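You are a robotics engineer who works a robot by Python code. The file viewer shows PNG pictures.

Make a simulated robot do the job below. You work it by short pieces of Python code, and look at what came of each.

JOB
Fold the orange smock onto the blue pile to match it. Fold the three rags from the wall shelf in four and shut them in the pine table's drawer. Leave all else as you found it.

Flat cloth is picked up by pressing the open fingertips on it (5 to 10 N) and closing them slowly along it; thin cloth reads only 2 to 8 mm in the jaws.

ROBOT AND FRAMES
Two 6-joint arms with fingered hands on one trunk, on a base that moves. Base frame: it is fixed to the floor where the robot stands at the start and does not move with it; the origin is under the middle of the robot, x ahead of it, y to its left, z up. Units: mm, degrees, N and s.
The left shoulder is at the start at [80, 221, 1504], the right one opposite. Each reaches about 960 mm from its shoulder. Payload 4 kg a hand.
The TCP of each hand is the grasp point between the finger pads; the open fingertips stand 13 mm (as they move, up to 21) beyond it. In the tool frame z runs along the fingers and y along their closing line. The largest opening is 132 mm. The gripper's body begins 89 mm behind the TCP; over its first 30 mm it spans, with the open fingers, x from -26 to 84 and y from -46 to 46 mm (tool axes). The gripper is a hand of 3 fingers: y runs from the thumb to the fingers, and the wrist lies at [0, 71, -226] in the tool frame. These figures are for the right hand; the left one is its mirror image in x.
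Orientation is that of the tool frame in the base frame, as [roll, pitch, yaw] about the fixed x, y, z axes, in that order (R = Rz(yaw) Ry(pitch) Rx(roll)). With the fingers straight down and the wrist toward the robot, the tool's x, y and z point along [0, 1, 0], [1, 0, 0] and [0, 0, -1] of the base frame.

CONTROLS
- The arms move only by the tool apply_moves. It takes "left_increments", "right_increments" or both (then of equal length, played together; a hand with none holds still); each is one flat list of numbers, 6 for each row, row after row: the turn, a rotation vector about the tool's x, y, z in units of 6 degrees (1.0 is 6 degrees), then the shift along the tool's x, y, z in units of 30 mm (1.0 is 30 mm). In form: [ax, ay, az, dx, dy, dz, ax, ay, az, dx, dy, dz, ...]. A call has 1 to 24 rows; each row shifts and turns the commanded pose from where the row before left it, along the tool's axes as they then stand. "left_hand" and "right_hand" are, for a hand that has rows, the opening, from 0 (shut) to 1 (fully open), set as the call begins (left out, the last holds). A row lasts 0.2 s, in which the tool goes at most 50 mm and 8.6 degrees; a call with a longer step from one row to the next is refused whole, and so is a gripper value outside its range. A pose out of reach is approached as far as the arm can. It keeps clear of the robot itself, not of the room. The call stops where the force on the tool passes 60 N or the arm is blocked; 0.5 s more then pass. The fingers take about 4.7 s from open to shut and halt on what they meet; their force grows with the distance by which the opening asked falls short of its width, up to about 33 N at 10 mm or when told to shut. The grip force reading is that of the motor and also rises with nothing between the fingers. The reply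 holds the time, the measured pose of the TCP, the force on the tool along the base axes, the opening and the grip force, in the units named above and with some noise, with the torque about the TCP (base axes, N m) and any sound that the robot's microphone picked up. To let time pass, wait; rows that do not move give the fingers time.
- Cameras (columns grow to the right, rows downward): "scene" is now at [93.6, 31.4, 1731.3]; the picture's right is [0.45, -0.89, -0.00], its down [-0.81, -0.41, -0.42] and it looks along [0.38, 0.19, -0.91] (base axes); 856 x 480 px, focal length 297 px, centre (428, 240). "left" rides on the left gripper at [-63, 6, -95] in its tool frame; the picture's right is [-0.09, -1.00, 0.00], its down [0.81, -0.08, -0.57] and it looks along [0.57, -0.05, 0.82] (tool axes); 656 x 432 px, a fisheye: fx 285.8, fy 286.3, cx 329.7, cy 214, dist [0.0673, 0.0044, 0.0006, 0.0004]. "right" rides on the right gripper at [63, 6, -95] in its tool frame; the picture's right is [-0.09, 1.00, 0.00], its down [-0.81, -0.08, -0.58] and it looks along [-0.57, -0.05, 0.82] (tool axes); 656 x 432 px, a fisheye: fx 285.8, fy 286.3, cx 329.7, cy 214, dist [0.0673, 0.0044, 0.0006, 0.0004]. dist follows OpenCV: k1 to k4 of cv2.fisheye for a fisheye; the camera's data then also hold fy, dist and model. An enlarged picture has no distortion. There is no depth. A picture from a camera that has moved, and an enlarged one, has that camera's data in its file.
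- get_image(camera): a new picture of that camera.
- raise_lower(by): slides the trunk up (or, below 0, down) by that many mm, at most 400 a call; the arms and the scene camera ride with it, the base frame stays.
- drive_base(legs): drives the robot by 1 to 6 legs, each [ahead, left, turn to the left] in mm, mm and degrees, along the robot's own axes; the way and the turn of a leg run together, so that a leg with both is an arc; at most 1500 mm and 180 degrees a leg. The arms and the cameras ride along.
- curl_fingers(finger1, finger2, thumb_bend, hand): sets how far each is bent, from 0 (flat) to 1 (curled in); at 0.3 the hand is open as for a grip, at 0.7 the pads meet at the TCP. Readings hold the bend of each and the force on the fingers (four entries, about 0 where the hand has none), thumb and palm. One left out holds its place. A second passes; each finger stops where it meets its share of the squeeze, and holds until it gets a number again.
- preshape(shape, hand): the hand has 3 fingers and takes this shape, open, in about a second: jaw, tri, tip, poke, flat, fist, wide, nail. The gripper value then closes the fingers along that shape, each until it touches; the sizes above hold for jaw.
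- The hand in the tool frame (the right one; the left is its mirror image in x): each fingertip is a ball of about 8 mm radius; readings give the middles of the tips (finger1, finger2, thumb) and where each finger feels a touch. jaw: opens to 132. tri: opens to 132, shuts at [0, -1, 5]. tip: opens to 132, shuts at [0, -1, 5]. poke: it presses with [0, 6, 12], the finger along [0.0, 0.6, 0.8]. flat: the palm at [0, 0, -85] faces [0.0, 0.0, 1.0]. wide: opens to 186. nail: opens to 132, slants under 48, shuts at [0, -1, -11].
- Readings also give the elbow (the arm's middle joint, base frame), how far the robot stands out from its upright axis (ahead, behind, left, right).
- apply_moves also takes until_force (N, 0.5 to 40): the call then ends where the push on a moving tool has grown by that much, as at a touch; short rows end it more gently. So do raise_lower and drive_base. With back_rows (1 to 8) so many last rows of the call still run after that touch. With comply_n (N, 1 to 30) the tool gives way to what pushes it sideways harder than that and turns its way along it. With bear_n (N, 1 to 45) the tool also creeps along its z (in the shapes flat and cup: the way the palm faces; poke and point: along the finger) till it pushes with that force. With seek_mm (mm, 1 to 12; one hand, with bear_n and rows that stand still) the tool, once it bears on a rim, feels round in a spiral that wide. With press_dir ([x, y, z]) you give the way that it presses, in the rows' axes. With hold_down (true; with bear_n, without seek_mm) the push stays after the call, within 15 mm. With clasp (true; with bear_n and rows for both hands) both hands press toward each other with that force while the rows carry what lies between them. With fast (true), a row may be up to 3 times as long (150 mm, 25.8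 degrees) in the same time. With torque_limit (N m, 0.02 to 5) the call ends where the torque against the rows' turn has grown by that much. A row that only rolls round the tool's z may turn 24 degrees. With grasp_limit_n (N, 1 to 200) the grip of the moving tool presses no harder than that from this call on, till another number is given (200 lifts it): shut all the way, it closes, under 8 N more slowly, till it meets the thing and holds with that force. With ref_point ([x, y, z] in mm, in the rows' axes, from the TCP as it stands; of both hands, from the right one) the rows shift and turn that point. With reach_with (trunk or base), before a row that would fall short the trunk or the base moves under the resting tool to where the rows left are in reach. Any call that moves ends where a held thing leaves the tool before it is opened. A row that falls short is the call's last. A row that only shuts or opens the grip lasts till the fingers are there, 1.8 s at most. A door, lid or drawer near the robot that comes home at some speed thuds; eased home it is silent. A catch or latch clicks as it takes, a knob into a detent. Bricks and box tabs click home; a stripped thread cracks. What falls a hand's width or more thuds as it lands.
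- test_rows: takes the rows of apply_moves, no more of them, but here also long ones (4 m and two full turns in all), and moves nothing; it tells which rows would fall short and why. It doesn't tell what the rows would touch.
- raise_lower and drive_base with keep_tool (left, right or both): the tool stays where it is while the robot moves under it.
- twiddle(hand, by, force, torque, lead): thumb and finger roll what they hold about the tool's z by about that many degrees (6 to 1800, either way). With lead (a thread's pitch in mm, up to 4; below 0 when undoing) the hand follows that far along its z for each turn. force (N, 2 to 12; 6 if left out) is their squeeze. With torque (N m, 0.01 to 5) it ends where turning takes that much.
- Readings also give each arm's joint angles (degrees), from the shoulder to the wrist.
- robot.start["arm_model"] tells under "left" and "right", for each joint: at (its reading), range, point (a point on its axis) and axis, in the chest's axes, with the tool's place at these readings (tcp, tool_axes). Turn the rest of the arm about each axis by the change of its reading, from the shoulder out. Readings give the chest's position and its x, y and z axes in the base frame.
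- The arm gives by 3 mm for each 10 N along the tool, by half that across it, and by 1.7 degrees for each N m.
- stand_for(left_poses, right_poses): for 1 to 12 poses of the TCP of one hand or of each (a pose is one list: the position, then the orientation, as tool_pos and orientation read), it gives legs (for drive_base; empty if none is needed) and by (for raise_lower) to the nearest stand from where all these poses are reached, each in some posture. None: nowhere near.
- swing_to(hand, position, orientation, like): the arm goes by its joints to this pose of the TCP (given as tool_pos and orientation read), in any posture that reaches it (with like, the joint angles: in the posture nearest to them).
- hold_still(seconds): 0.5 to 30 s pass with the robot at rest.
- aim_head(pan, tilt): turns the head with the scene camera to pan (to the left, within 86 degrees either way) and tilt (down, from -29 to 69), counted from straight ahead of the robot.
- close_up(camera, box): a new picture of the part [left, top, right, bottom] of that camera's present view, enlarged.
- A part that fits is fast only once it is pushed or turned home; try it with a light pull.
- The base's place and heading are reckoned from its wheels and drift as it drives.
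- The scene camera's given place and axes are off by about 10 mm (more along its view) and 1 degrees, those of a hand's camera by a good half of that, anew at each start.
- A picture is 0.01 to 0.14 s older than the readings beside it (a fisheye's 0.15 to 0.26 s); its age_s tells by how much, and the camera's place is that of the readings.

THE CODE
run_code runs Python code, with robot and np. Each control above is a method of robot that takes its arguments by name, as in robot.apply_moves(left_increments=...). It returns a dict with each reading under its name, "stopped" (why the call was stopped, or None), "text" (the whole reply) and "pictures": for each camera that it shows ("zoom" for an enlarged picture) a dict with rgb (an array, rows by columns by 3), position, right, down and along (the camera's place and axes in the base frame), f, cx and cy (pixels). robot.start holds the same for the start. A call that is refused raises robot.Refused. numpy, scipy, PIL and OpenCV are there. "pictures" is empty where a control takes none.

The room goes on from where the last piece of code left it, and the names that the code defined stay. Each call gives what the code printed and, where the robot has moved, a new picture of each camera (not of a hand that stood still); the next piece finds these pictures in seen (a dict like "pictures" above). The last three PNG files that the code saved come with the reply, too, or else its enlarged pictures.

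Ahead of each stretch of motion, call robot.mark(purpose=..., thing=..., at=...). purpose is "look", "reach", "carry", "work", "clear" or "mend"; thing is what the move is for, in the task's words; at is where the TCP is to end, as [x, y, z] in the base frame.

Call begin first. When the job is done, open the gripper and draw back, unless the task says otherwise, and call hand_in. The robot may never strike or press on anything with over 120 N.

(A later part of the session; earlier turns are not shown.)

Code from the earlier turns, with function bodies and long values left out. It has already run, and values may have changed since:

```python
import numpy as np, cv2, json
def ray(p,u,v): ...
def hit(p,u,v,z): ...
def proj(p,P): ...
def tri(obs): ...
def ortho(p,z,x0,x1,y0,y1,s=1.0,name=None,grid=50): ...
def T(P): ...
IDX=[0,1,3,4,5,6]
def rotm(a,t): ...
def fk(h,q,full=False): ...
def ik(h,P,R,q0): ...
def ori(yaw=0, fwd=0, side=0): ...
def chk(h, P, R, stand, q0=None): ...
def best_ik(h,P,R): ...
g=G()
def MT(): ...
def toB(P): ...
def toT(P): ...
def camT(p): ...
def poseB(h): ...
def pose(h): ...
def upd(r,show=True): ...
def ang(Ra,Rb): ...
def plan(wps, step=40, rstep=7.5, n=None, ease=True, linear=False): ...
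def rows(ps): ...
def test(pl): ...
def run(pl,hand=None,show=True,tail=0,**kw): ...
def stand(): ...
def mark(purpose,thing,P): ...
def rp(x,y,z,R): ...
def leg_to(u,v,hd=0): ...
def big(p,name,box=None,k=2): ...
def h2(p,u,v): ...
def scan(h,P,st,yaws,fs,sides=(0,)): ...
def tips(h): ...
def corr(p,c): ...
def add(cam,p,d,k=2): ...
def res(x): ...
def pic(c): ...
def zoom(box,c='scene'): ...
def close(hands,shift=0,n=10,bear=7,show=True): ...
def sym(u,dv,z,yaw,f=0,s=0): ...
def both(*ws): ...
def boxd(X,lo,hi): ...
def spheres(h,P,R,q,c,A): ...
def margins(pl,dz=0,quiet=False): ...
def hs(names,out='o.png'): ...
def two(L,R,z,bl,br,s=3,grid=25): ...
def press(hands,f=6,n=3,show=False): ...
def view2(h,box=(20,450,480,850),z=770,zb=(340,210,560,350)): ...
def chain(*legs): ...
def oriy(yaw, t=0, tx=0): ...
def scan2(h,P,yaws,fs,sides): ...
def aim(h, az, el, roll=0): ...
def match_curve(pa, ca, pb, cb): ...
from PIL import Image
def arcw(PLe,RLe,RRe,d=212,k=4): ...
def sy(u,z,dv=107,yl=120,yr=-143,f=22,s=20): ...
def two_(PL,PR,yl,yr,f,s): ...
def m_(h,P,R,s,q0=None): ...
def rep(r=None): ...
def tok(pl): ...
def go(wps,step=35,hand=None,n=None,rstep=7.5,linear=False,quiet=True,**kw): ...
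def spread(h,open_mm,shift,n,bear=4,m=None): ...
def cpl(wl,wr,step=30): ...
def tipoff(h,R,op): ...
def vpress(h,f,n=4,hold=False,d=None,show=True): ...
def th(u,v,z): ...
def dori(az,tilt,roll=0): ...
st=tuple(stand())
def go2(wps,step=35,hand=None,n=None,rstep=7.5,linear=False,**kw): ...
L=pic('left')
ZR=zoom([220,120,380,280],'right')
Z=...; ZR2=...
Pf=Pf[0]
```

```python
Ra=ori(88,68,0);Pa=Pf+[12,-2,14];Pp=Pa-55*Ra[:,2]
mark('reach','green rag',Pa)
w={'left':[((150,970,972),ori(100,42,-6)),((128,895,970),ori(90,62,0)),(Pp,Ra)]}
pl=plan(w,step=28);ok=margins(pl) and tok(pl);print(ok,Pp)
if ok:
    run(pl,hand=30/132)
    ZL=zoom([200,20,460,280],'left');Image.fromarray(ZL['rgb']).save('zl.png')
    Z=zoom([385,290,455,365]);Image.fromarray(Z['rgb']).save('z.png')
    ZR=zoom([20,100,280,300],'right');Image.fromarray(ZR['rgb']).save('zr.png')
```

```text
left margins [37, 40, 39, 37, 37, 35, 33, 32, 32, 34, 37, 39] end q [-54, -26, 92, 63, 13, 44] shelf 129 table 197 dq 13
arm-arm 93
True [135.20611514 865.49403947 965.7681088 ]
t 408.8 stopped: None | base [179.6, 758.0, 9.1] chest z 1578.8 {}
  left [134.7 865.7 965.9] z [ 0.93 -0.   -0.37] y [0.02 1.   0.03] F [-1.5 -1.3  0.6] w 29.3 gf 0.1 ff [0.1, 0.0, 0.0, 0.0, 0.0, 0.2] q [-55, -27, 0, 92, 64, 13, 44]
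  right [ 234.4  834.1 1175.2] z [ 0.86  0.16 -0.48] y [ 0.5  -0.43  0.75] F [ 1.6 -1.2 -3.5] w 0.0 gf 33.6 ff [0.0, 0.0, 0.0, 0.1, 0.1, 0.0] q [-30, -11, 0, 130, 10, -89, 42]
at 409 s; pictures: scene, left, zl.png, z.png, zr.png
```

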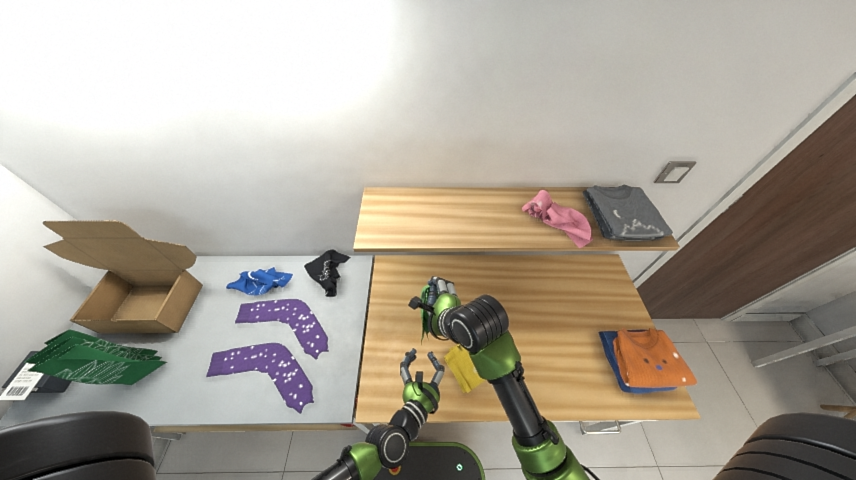

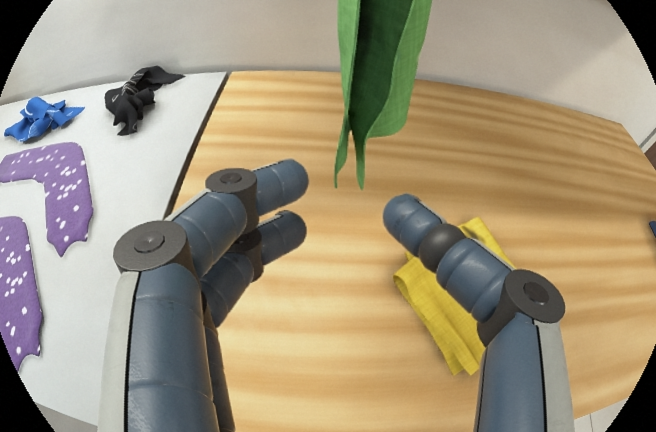

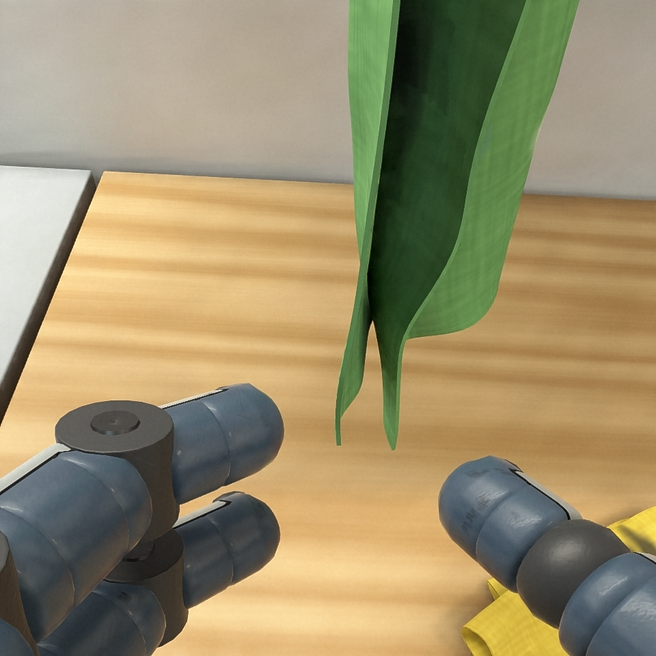

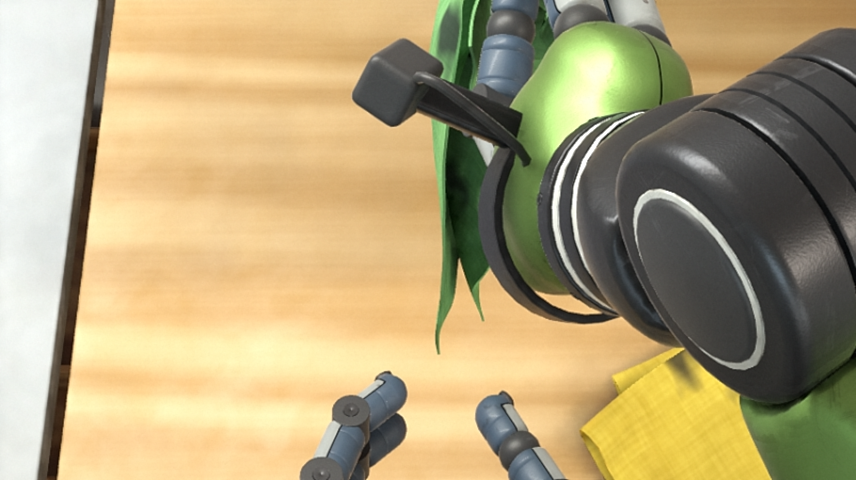

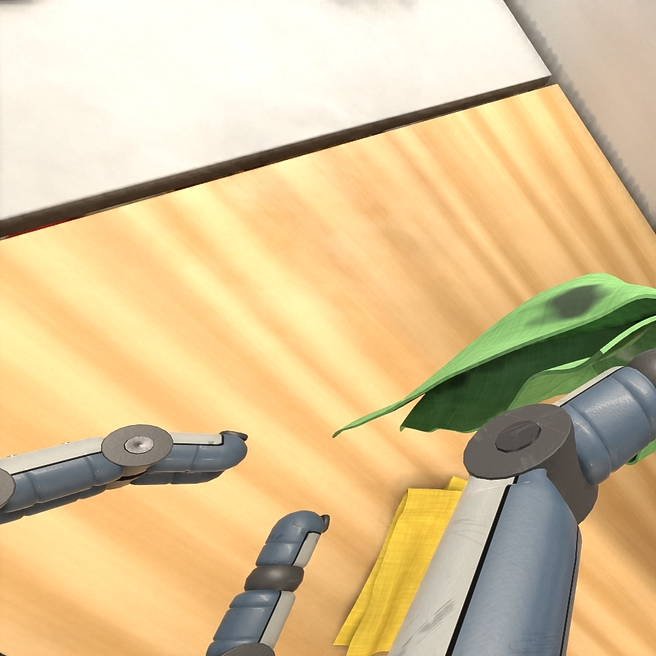

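```python
print(tri([(Z,438,353),(ZL,338,445),(ZR,333,437)]))
print(tri([(ZL,338,445),(ZR,333,437)]))
print('other',tri([(Z,482,321),(ZL,393,450),(ZR,402,429)]))
print('front edge');match_curve(ZL,[(345,360),(358,290),(368,230),(380,120),(393,20)],ZR,[(333,437),(345,428),(410,400),(450,378),(520,346),(590,322),(620,310),(656,318)])
print('other edge');match_curve(ZL,[(400,380),(407,338),(440,280),(465,200),(490,100)],ZR,[(402,429),(430,432),(470,432),(500,420),(535,385),(600,365)])
```

```text
(array([174.81011468, 868.19387222, 934.84260023]), [1.4392001042567417, 0.43520972998832425, 1.1240197624449901])
(array([175.11429502, 868.82891319, 935.10170295]), [0.4423241101368181, 0.44232411013668327])
other (array([203.84919617, 847.73029538, 896.66882028]), [1.9009376089127001, 0.7777395323438964, 1.3284802879333466])
front edge
   [191. 867. 950.] 0.0
   [201. 865. 964.] 0.0
   [210. 863. 974.] 0.0
   [224. 862. 993.] 0.0
   [ 229.  861. 1010.] 0.0
other edge
   [200. 851. 934.] 0.1
   [199. 851. 951.] 0.0
   [202. 845. 967.] 0.0
   [202. 844. 987.] 0.1
   [ 202.  844. 1007.] 0.0
at 409 s; pictures: none, as the robot has not moved
```

```python
def hitv(p,x,y,v):
    a=hit(p,x,y,900.);c=np.array(p['position']);t=(v-c[1])/(a[1]-c[1]);return (c+t*(a-c)).round()
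for px in [(640,375),(600,347),(570,326),(502,248),(520,215),(535,192),(570,166)]:print(px,hitv(L,*px,865))
print(proj(L,np.array([[175,869,935.]])))
```

```text
(640, 375) [ 205.  865. 1068.]
(600, 347) [ 198.  865. 1037.]
(570, 326) [ 193.  865. 1012.]
(502, 248) [199. 865. 927.]
(520, 215) [230. 865. 922.]
(535, 192) [253. 865. 921.]
(570, 166) [287. 865. 934.]
[[488.24512884 273.90540923]]
at 409 s; pictures: none, as the robot has not moved
```

```python
Pa=np.array([184.,875,949])
go({'left':[(Pa,Ra)]},step=12,show=False)
ZL=zoom([240,90,440,290],'left');Image.fromarray(ZL['rgb']).save('zl0.png')
ZR=zoom([20,100,280,300],'right');Image.fromarray(ZR['rgb']).save('zr.png')
print(tips('left'))
```

```text
[[193.54430397 896.79295001 958.11001371]
 [184.54201711 897.73361816 936.6376134 ]
 [188.35019092 850.62068328 946.54009692]]
at 411 s; pictures: scene, left, zl0.png, zr.png
```

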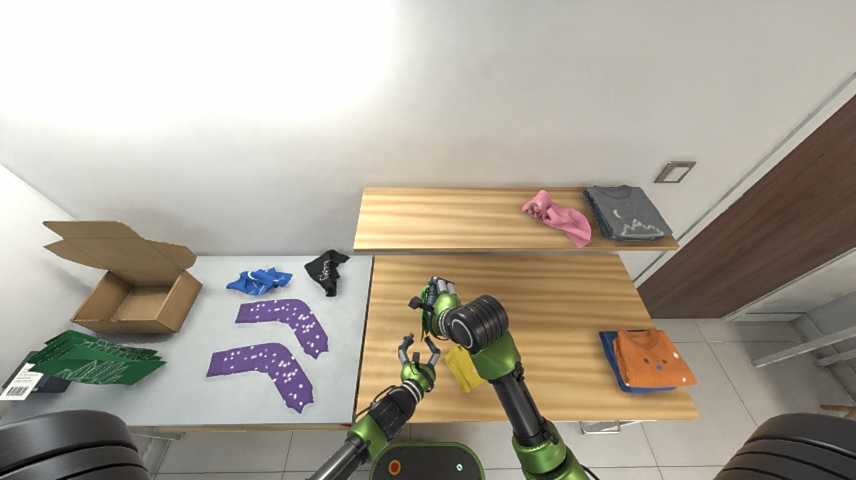

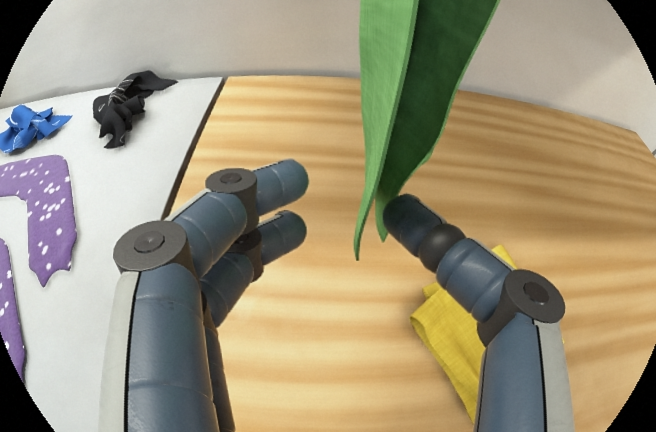

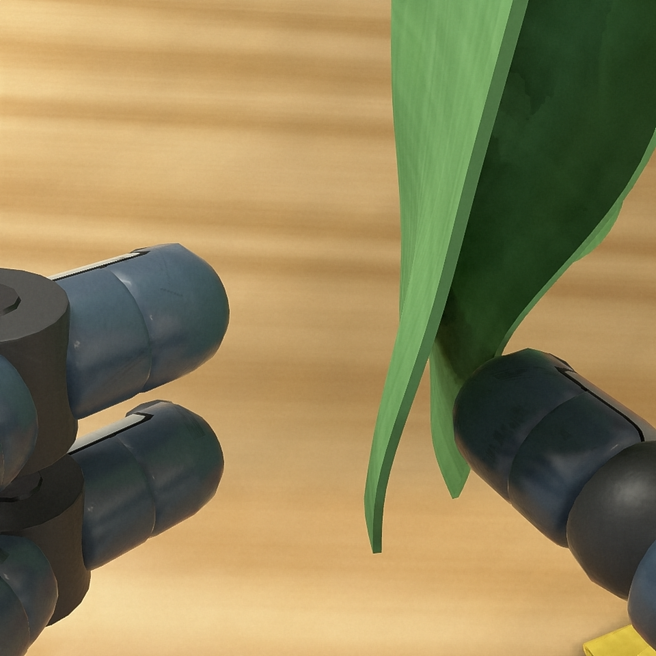

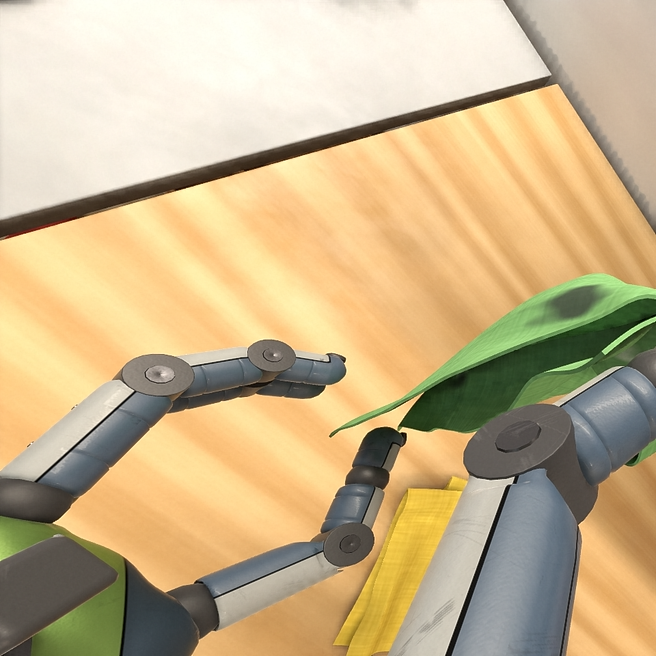

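```python
def shut(h,dy,dT=(0,0,0),n=8,m=5):
    P,R=pose(h);dv=R.T@np.array(dT,float)+np.array([0,dy,0])
    Rr=np.zeros((n,6));Rr[:m,3:]=dv/m/30
    return upd(robot.apply_moves(**{h+'_increments':Rr.ravel().tolist(),h+'_hand':0.0}))
shut('left',-7,(1,0,2))
ZL=zoom([240,90,440,290],'left');Image.fromarray(ZL['rgb']).save('zl.png')
print(tips('left'))
```

```text
t 413.0 stopped: None | base [179.6, 758.0, 9.1] chest z 1578.8 {}
  left [184.6 867.3 950.7] z [ 0.93 -0.   -0.37] y [0.02 1.   0.03] F [-1.4 -1.4  0.8] w 0.0 gf 33.1 ff [0.0, 0.0, 0.0, 0.0, 0.0, 0.1] q [-42, -21, 0, 86, -1, 7, 104]
  right [ 234.5  834.  1175.1] z [ 0.86  0.16 -0.48] y [ 0.5  -0.43  0.75] F [ 1.2 -1.2 -3.7] w 0.0 gf 33.3 ff [0.0, 0.0, 0.1, 0.0, 0.0, 0.0] q [-30, -11, 0, 130, 10, -89, 42]
[[195.41966817 872.43046272 959.26807264]
 [184.36050548 869.89126654 938.05988075]
 [188.00183529 862.39991097 948.16880299]]
at 413 s; pictures: scene, left, zl.png
```

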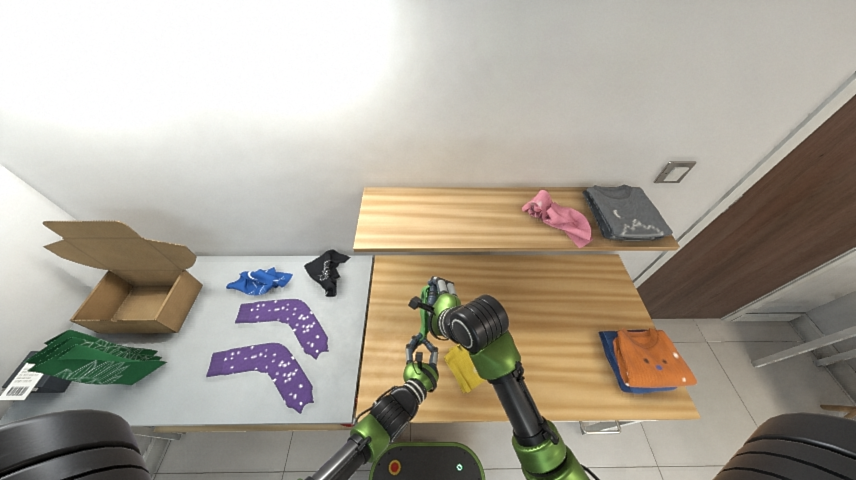

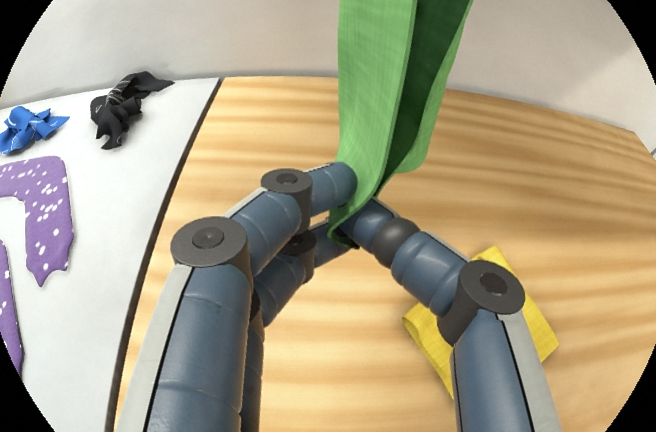

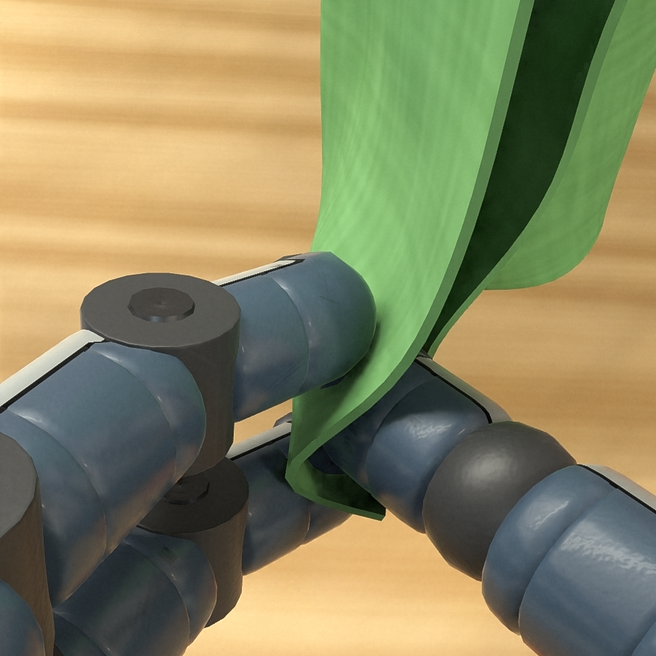

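```python
PL0,RL0=pose('left');PR0,RR0=pose('right')
def swap(M1,dirs,RLs,RRs,D=230):
    M0=(PL0+PR0)/2;L=[];Rr=[];k=len(dirs)
    for i,(dv,a,b) in enumerate(zip(dirs,RLs,RRs)):
        dv=np.array(dv,float);dv/=np.linalg.norm(dv);M=M0+(np.array(M1)-M0)*(i+1)/k
        L.append((M+dv*D/2,a));Rr.append((M-dv*D/2,b))
    return {'left':L,'right':Rr}
w=swap((218,885,1058),[(-0.1,0.72,-0.69),(0,1,0),(0.15,0.72,0.68),(0.25,0.15,0.956)],
  [ori(70,52,-12),ori(45,52,-18),ori(25,56,-20),ori(10,61,-18)],[ori(-25,56,18),ori(-45,54,16),ori(-68,55,10),ori(-88,60,2)])
pl=plan(w,step=24,rstep=6);margins(pl);print(tok(pl),len(pl['left']))
print(max(np.linalg.norm(a[0]-b[0]) for a,b in zip(pl['left'],pl['right'])))
```

```text
left margins [16, -24, -36, -41, -42, -40, -38, -37, -36, -37, -37, -38, -38, -39, -41, -42, -42] end q [-22, -13, 130, -167, 87, 215] shelf 136 table 186 dq 52
right margins [16, 15, 15, 16, 17, 20, 23, 27, 30, 34, 38, 42, 42, 43, 45, 47, 48] end q [-45, -17, 88, 4, -3, 106] shelf 144 table 188 dq 36
arm-arm 60
left hand would fall short: row 1, 2, 3, 4, 5, 6, 7, 8, 9, 10, 11, 12, 13, 14, 15, 16, 17 (row 1: the arm can't take that pose from this posture; short by 7.0 mm and 2.0 degrees; another posture of the arm reaches the last pose; with reach_with the robot looks for a place from which the rows are in reach)
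right hand would fall short: row 17 (row 17: the arm can't take that pose from this posture; 
False 18
232.2747511030847
at 415 s; pictures: scene
```

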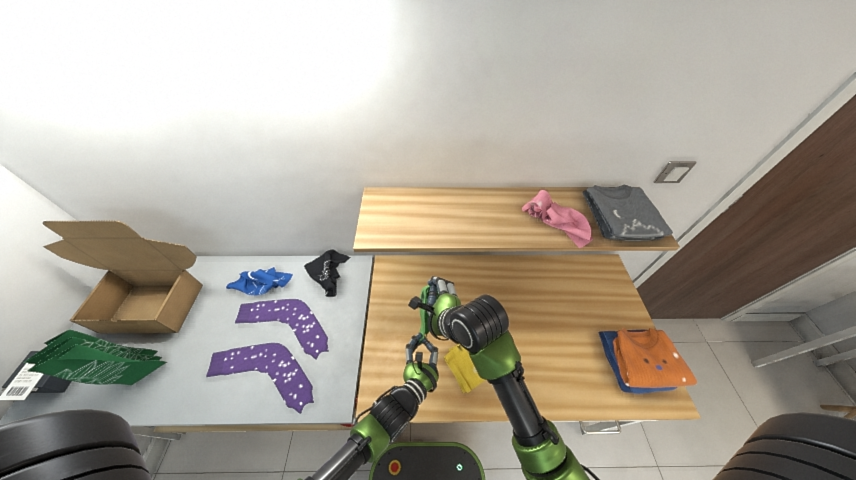

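```python
def hz(h,az,tilt): return rotm([0,0,1],np.radians(az))@ori(90 if h=='left' else -90,tilt,0)
for az in (-20,0,20,40,60):
    print(az,[m_('right',(200,865,945),hz('right',az,t),st,[-20,-15,95,30,-40,100])[1].astype(int).tolist() for t in (40,50,62)])
for az in (0,-20,20):
    print('L',az,[m_('left',(245,900,1165),dori(az,t),st,[-20,-15,125,0,-90,30]) for t in (60,68)])
```

```text
-20 [[-47, -10, 92, -23, -31, 156], [-52, -11, 88, -49, -28, 177], [-57, -9, 79, -82, -31, 203]]
0 [[-37, -14, 95, 25, -31, 96], [-40, -16, 92, 22, -17, 94], [-44, -16, 85, 13, 0, 96]]
20 [[-25, -13, 95, 50, -51, 58], [-26, -16, 92, 61, -42, 41], [-27, -17, 86, 83, -34, 12]]
40 [[-17, -8, 90, 55, -74, 39], [-14, -11, 88, 63, -69, 25], [-12, -12, 82, 75, -66, 5]]
60 [[-12, -1, 83, 53, -94, 25], [-9, -2, 79, 59, -91, 13], [-5, -2, 72, 67, -90, -3]]
L 0 [(12, array([ -34.,   -7.,  127.,  -11., -103.,   30.])), (20, array([-36., -12., 127., -16., -92.,  32.]))]
L -20 [(15, array([ -23.,  -10.,  130.,   -1., -100.,    3.])), (17, array([-24., -15., 130.,  -2., -87.,   3.]))]
L 20 [(7, array([ -40.,   -1.,  121.,  -18., -108.,   53.])), (14, array([ -44.,   -4.,  120.,  -25., -101.,   56.]))]
at 415 s; pictures: none, as the robot has not moved
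```

```python
from scipy.optimize import least_squares
def fkT(h,q):
    c=np.array(g.st['chest position']);A=np.array(g.st['chest axes']).T
    P,R=fk(h,q);return toT(c+A@P),MT().T@A@R
def wrist_led(h,Ps,qw1,ts):
    q0=np.array(g.st[h+'_joint angles'])[IDX];P0,R0_=pose(h);Pm,Rm=fkT(h,q0);off=P0-Pm;dR=Rm.T@R0_
    out=[(P0,R0_)];q=q0.copy()
    for P,t in zip(Ps,ts):
        qw=q0[3:]+(np.array(qw1)-q0[3:])*t
        s=least_squares(lambda x:fkT(h,np.r_[x,qw])[0]+off-P,q[:3]);q=np.r_[s.x,qw]
        out.append((P,fkT(h,q)[1]@dR))
    return out
PL0,RL0=pose('left');PR0,RR0=pose('right')
w=swap((225,880,1052),[(-0.1,0.72,-0.69),(0,1,0),(0.15,0.72,0.68),(0.22,0.18,0.958)],
  [RL0]*4,[ori(-25,56,18),ori(-42,52,22),hz('right',32,50)@rotm([0,0,1],-0.3),hz('right',25,53)])
pl=plan(w,n=20,step=24,rstep=7)
N=len(pl['left'])-1;wt=np.ones(N);wt[0]=wt[-1]=.4;wt[1]=wt[-2]=.8;ts=np.cumsum(wt)/wt.sum()
pl['left']=wrist_led('left',[p for p,_ in pl['left'][1:]],(-22,-100,55),ts)
margins(pl);print(tok(pl),N)
print([round(ang(a[1],b[1]),1) for a,b in zip(pl['left'][:-1],pl['left'][1:])])
for p,r_ in pl['left'][::4]:print(p.round(),r_[:,2].round(2),r_[:,1].round(2))
print(pl['right'][-1][0])
```

```text
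left margins [44, 43, 42, 41, 41, 41, 40, 38, 34, 32, 29, 27, 25, 24, 23, 23, 23, 21, 17, 15] end q [-41, -4, 120, -22, -100, 55] shelf 148 table 183 dq 10
right margins [16, 16, 15, 16, 17, 18, 21, 24, 27, 30, 34, 37, 37, 36, 35, 42, 49, 49, 50, 50] end q [-21, -16, 90, 67, -48, 29] shelf 140 table 186 dq 7
arm-arm 45
True 20
[np.float64(2.2), np.float64(4.3), np.float64(5.2), np.float64(5.1), np.float64(4.9), np.float64(4.8), np.float64(4.5), np.float64(4.3), np.float64(4.1), np.float64(4.2), np.float64(4.2), np.float64(4.1), np.float64(4.0), np.float64(4.0), np.float64(4.2), np.float64(4.4), np.float64(4.5), np.float64(4.6), np.float64(3.9), np.float64(2.0)]
[185. 867. 951.] [ 0.93 -0.   -0.37] [0.02 1.   0.03]
[197. 925. 970.] [ 0.91  0.15 -0.39] [-0.03  0.95  0.31]
[ 211.  971. 1023.] [ 0.89  0.28 -0.36] [-0.01  0.8   0.6 ]
[ 226.  975. 1091.] [ 0.89  0.31 -0.33] [0.08 0.61 0.79]
[ 242.  946. 1142.] [ 0.89  0.3  -0.34] [0.21 0.38 0.9 ]
[ 250.  901. 1162.] [ 0.87  0.29 -0.4 ] [0.37 0.17 0.91]
[199.68181501 859.28512137 941.75081265]
at 415 s; pictures: scene
```

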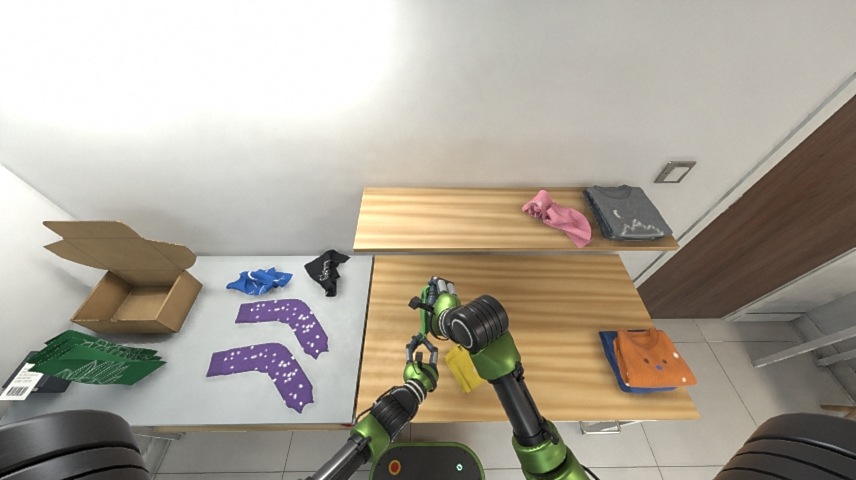

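```python
mark('mend','green rag',pl['right'][-1][0])
run(pl)
ZR=zoom([180,0,480,300],'right');Image.fromarray(ZR['rgb']).save('zr.png')
ZL=zoom([300,100,600,330],'left');Image.fromarray(ZL['rgb']).save('zl.png')
```

```text
t 419.8 stopped: None | base [179.6, 758.0, 9.1] chest z 1578.8 {}
  left [ 250.3  901.5 1162.3] z [ 0.86  0.3  -0.4 ] y [0.37 0.18 0.91] F [-1.1 -1.6 -0.4] w 0.0 gf 32.9 ff [0.0, 0.0, 0.0, 0.1, 0.0, 0.0] q [-42, -4, 0, 120, -22, -100, 56]
  right [200.4 858.5 941.5] z [ 0.73  0.34 -0.6 ] y [ 0.42 -0.91  0.  ] F [ 1.  -0.9 -2.1] w 0.0 gf 33.2 ff [0.0, 0.0, 0.1, 0.0, 0.0, 0.0] q [-21, -16, 0, 90, 67, -48, 28]
at 420 s; pictures: scene, right, left, zr.png, zl.png
```

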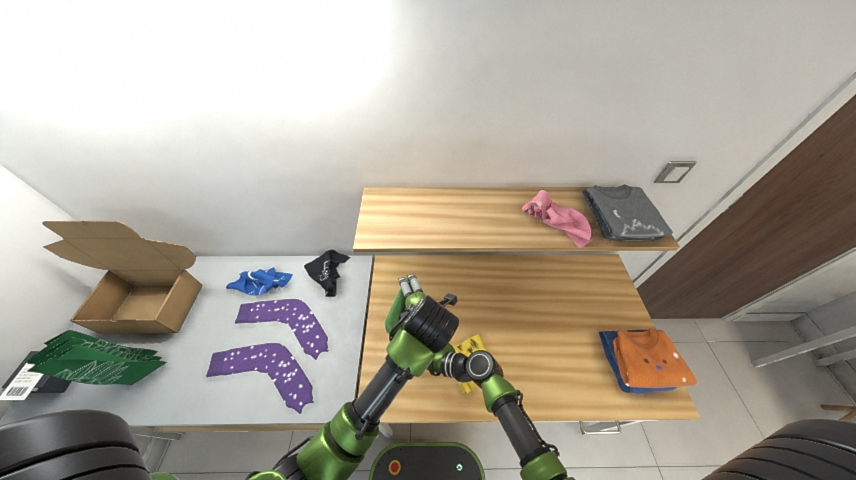

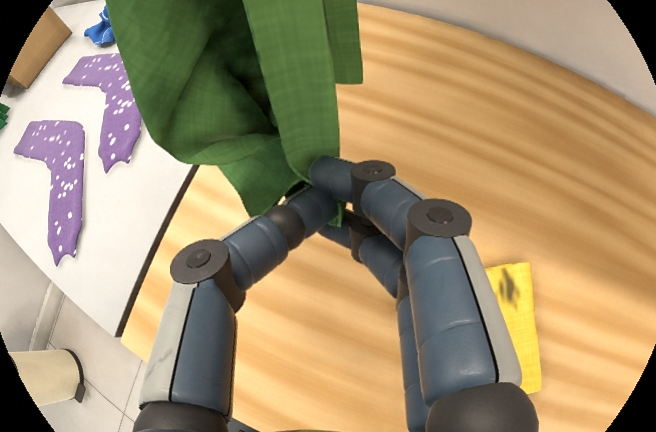

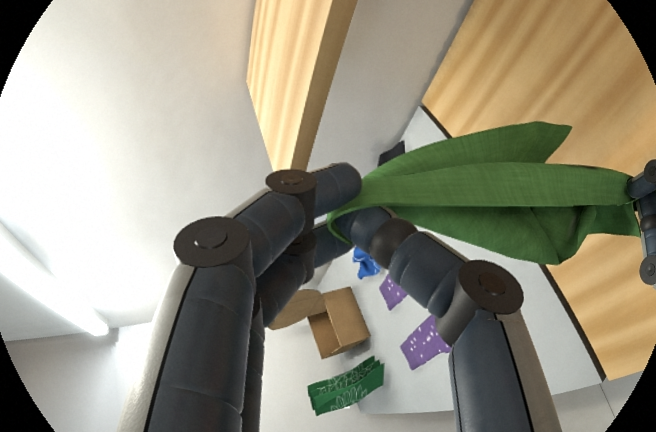

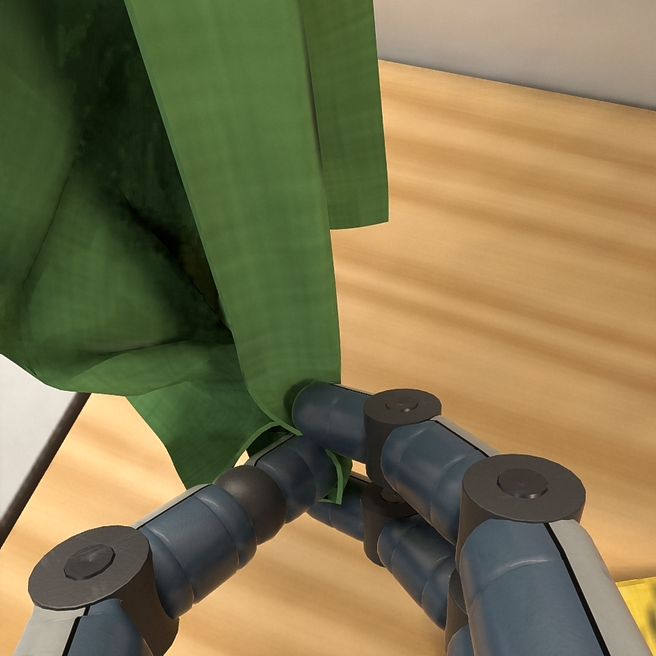

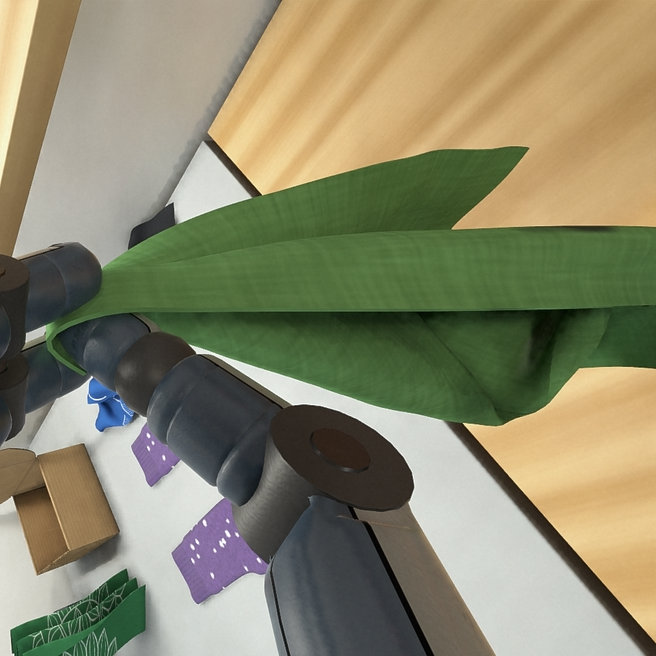

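```python
r=upd(robot.apply_moves(right_increments=[0]*(6*5),right_hand=30/132))
robot.hold_still(seconds=2.5)
```

```text
t 423.8 stopped: None | base [179.6, 758.1, 9.1] chest z 1578.8 {}
  left [ 251.3  900.8 1162.4] z [ 0.87  0.29 -0.4 ] y [0.37 0.17 0.91] F [-0.8 -1.5  0.8] w 0.0 gf 32.9 ff [0.1, 0.1, 0.0, 0.1, 0.1, 0.0] q [-42, -4, 0, 120, -22, -100, 55]
  right [200.7 858.7 941.1] z [ 0.72  0.34 -0.6 ] y [ 0.43 -0.9   0.  ] F [ 0.6 -1.  -2.8] w 30.8 gf 0.1 ff [0.0, 0.0, 0.1, 0.1, 0.0, 0.0] q [-21, -16, 0, 90, 67, -48, 28]
at 426 s; pictures: scene, right
```

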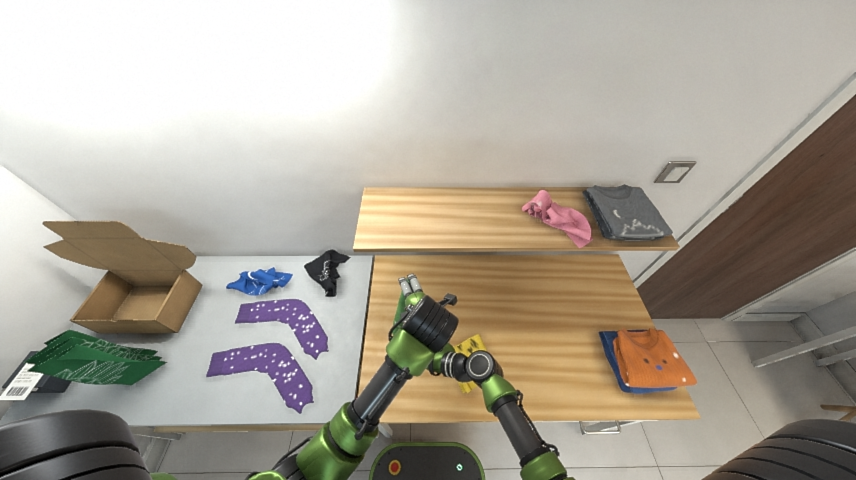

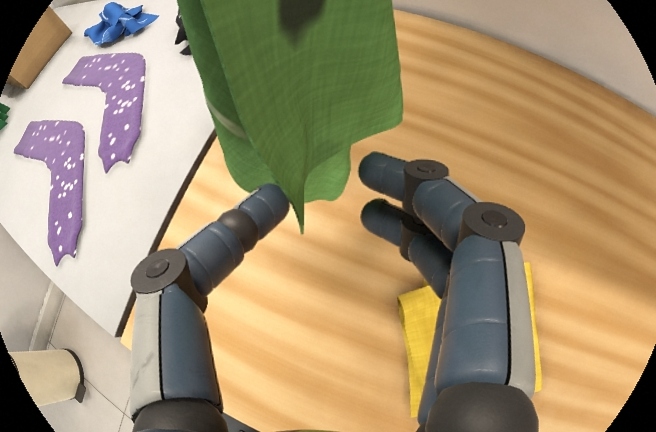

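```python
ZR=zoom([130,0,530,330],'right');Image.fromarray(ZR['rgb']).save('zr.png')
ZL=zoom([380,90,656,330],'left');Image.fromarray(ZL['rgb']).save('zl.png')
Z=zoom([350,270,470,390]);Image.fromarray(Z['rgb']).save('z.png')
```

```text
at 429 s; pictures: zr.png, zl.png, z.png
```

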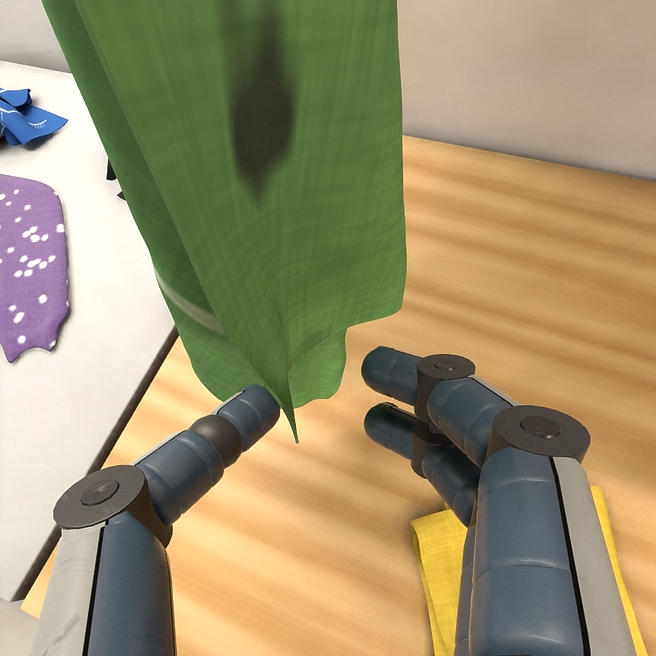

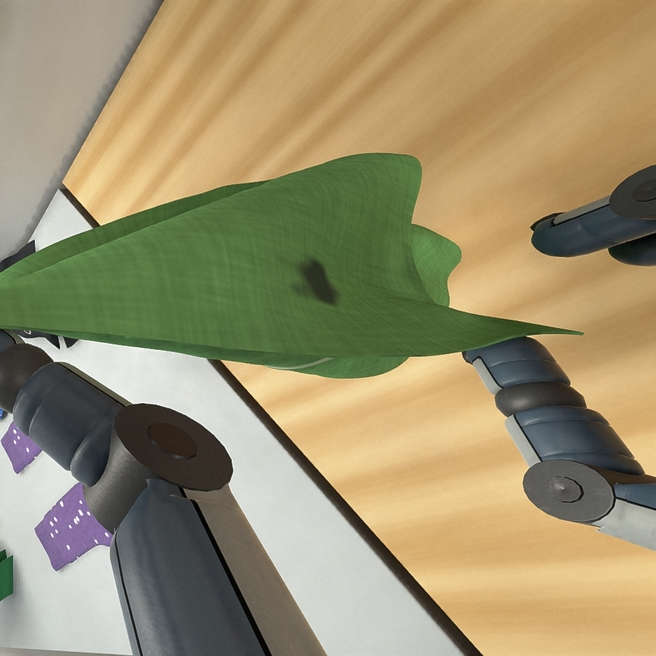

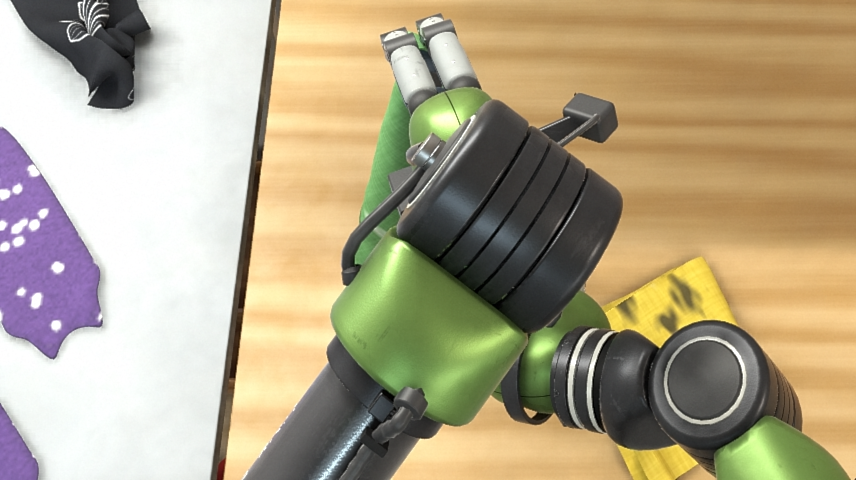

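```python
C=tri([(ZR,297,443),(ZL,584,334)]);print(C)
P,R=pose('right');print('tool',R.T@(C[0]-P));print(tips('right'))
match_curve(ZR,[(290,415),(272,390),(245,360),(215,315),(175,240)],ZL,[(584,334),(530,338),(470,350),(420,356),(340,357),(250,354),(150,345)])
match_curve(ZR,[(295,400),(308,355),(345,328),(400,312)],ZL,[(584,334),(500,320),(450,305),(420,280),(412,235),(421,165)])
```

```text
(array([191.54565446, 870.55807414, 909.82744757]), [0.04645250515759764, 0.04645250515747001])
tool [-26.95483795 -14.6828566   16.18396855]
[[220.73979728 842.53874253 947.91409373]
 [207.74452644 835.98161885 928.20173555]
 [193.40107715 881.50726079 938.39837168]]
   [195. 869. 942.] 0.0
   [199. 876. 950.] 0.0
   [202. 885. 959.] 0.0
   [207. 892. 973.] 0.0
   [216. 902. 988.] 0.0
   [198. 867. 951.] 0.0
   [244. 890. 887.] 0.1
   [263. 876. 894.] 0.0
   [289. 853. 885.] 1.1
at 429 s; pictures: none, as the robot has not moved
```

```python
P,R=pose('right')
go({'right':[(P+R@[-4,-5,4],R),(P+R@[-11,-7,17],R)]},step=6)
ZR=zoom([220,90,440,310],'right');Image.fromarray(ZR['rgb']).save('zr.png')
ZL=zoom([500,120,656,300],'left');Image.fromarray(ZL['rgb']).save('zl.png')
```

```text
t 432.5 stopped: None | base [179.6, 758.1, 9.1] chest z 1578.8 {}
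  left [ 251.4  900.9 1162.4] z [ 0.87  0.29 -0.4 ] y [0.37 0.17 0.91] F [-0.9 -1.7  0.7] w 0.0 gf 33.2 ff [0.1, 0.0, 0.0, 0.0, 0.1, 0.0] q [-42, -4, 0, 120, -22, -100, 55]
  right [204.1 868.4 922.4] z [ 0.72  0.34 -0.6 ] y [ 0.43 -0.9   0.  ] F [ 1.4 -1.2 -3. ] w 31.2 gf 0.1 ff [0.1, 0.0, 0.0, 0.0, 0.0, 0.0] q [-23, -14, 0, 85, 70, -45, 26]
at 433 s; pictures: scene, right, zr.png, zl.png
```

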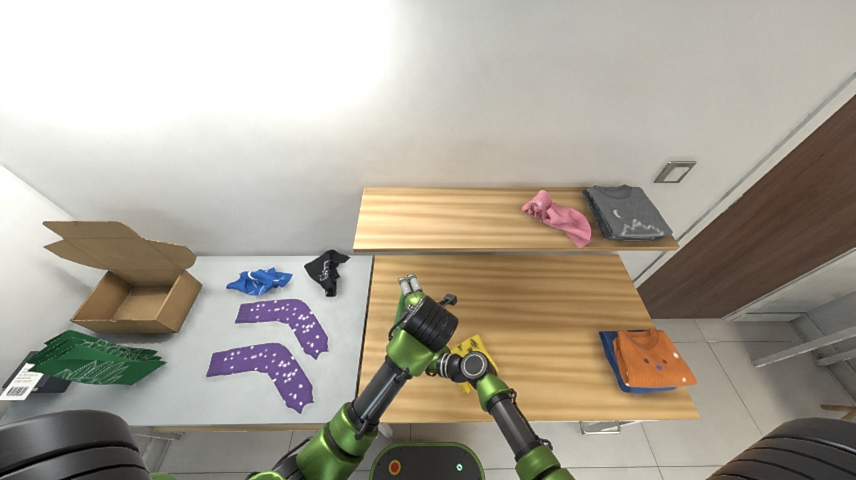

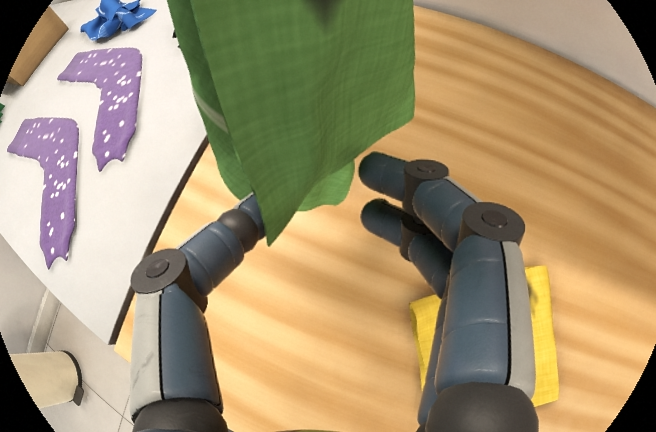

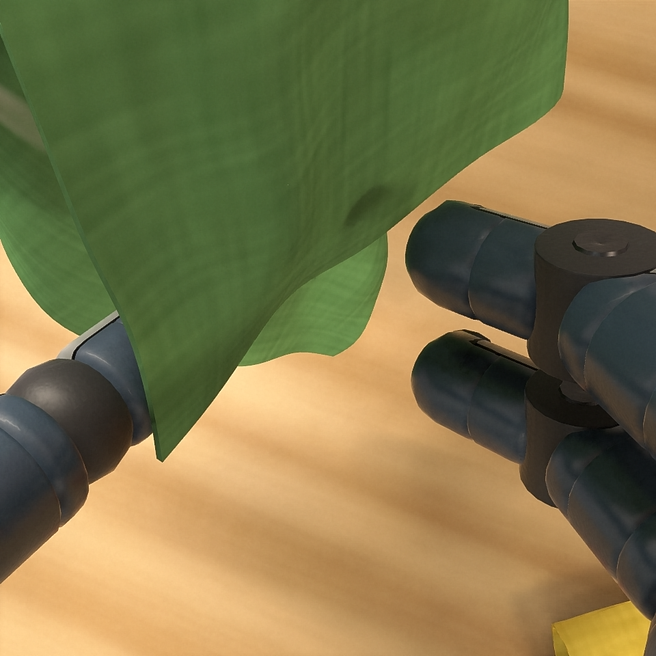

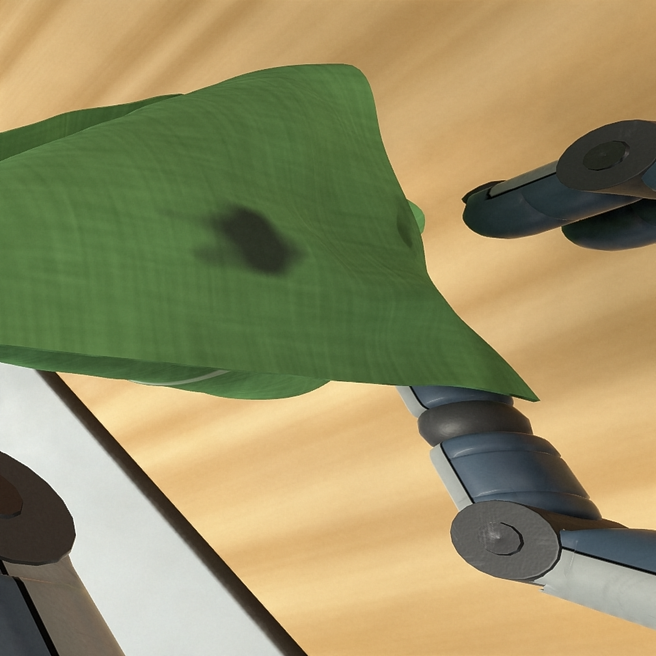

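```python
C=tri([(ZR,160,461),(ZL,539,401)]);print(C)
P,R=pose('right');print('tool',R.T@(C[0]-P),g.st['right_fingertips']);print(tips('right'))
match_curve(ZR,[(200,415),(240,365),(295,292),(385,232)],ZL,[(539,401),(490,350),(450,310),(428,275),(408,200),(378,120)])
```

```text
(array([180.38151486, 888.28598876, 910.36106389]), [0.24323954322773617, 0.24323954322783425])
tool [-17.41722305 -28.03380673  -3.14671272] [[12.2, 23.1, 4.9], [-12.3, 23.5, 5.1], [-0.3, -23.8, 4.1]]
[[224.06584753 852.32993193 929.21409373]
 [211.07057669 845.77280825 909.50173555]
 [196.7271274  891.29845019 919.69837168]]
   [191. 888. 903.] 0.0
   [204. 887. 895.] 0.0
   [220. 882. 898.] 0.0
   [243. 873. 888.] 0.1
at 433 s; pictures: none, as the robot has not moved
```

```python
mark('reach','green rag',(198,884,922))
shut('right',-14,(-1,0,-2))
ZR=zoom([220,90,440,310],'right');Image.fromarray(ZR['rgb']).save('zr.png')
print(np.linalg.norm(pose('left')[0]-pose('right')[0]))
```

```text
t 435.2 stopped: None | base [179.6, 758.1, 9.1] chest z 1578.8 {}
  left [ 251.3  900.9 1162.4] z [ 0.87  0.29 -0.4 ] y [0.37 0.17 0.91] F [-1.1 -1.6  0.6] w 0.0 gf 32.8 ff [0.0, 0.0, 0.0, 0.0, 0.0, 0.1] q [-42, -4, 0, 120, -22, -100, 55]
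  right [197.4 881.1 920.3] z [ 0.72  0.34 -0.6 ] y [ 0.43 -0.9   0.  ] F [ 1.3 -0.6 -2.6] w 0.0 gf 32.6 ff [0.0, 0.1, 0.0, 0.0, 0.0, 0.1] q [-26, -14, 0, 84, 70, -42, 26]
248.8238332636166
at 435 s; pictures: scene, right, zr.png
```

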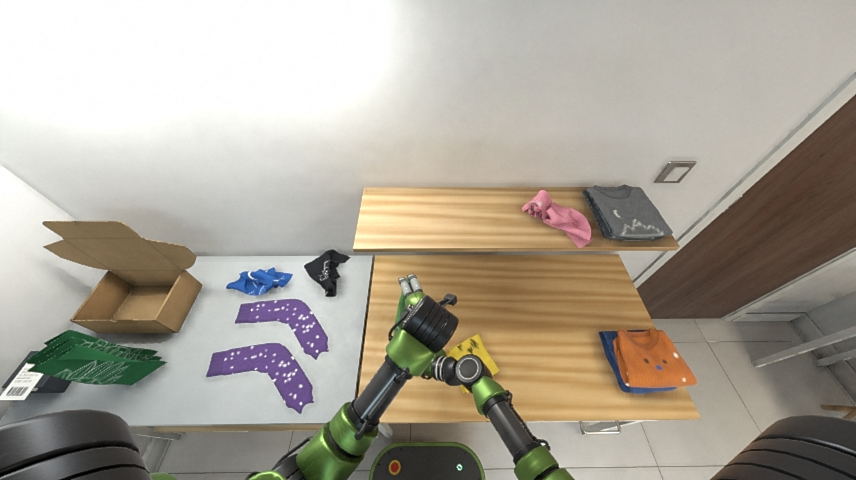

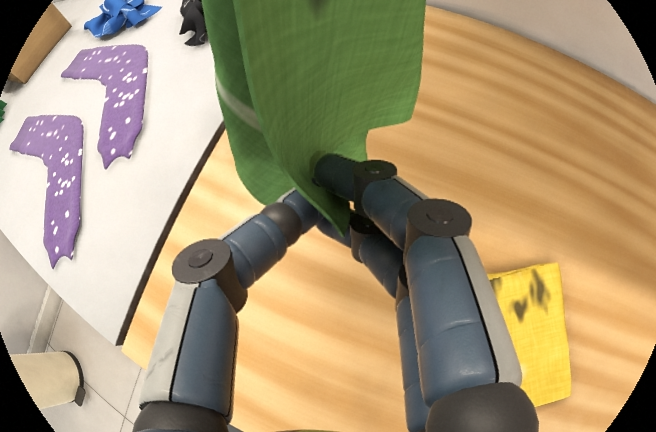

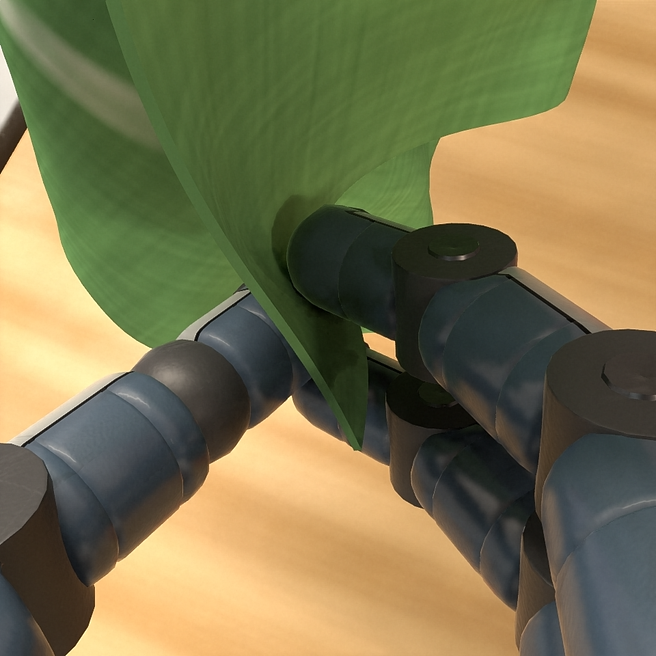

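```python
VC=938
PL0,RL0=pose('left');PR0,RR0=pose('right')
w=swap((205,VC,1075),[(0.15,0.5,0.85),(0.07,0.86,0.5),(0,1,0)],
  [dori(12,62),ori(4,58,-4),ori(0,56,-8)],[ori(-55,50,18),ori(-25,52,16),ori(0,56,8)],D=238)
pl=plan(w,step=22,rstep=6);ok=margins(pl) and tok(pl)
print(ok,max(np.linalg.norm(a[0]-b[0]) for a,b in zip(pl['left'],pl['right'])))
if ok:
    mark('work','green rag',(205,VC-119,1075))
    run(pl);robot.hold_still(seconds=0.8)
    Z=zoom([330,270,480,390]);Image.fromarray(Z['rgb']).save('z.png')
```

```text
left margins [15, 15, 15, 15, 16, 15, 15, 14, 15, 15, 16, 17, 18, 19, 20, 20] end q [4, -24, 126, 9, -87, -2] shelf 148 table 276 dq 5
right margins [51, 50, 49, 48, 47, 46, 43, 41, 39, 36, 34, 32, 30, 29, 28, 27] end q [-36, -15, 120, -3, -87, 37] shelf 151 table 169 dq 6
arm-arm 56
True 248.8238332636166
t 440.2 stopped: None | base [179.6, 758.1, 9.1] chest z 1578.8 {}
  left [ 203.4 1057.6 1074.8] z [ 0.83 -0.07 -0.55] y [0.56 0.12 0.82] F [-1.1 -1.1  0.7] w 0.0 gf 33.0 ff [0.0, 0.0, 0.1, 0.0, 0.1, 0.0] q [3, -24, 0, 127, 8, -86, -1]
  right [ 204.1  819.6 1075.6] z [ 0.83  0.08 -0.55] y [ 0.56 -0.12  0.82] F [ 2.1 -1.5 -4.4] w 0.0 gf 33.0 ff [0.0, 0.0, 0.1, 0.0, 0.1, 0.1] q [-36, -15, 0, 120, -3, -87, 37]
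at 441 s; pictures: scene, right, left, z.png
```

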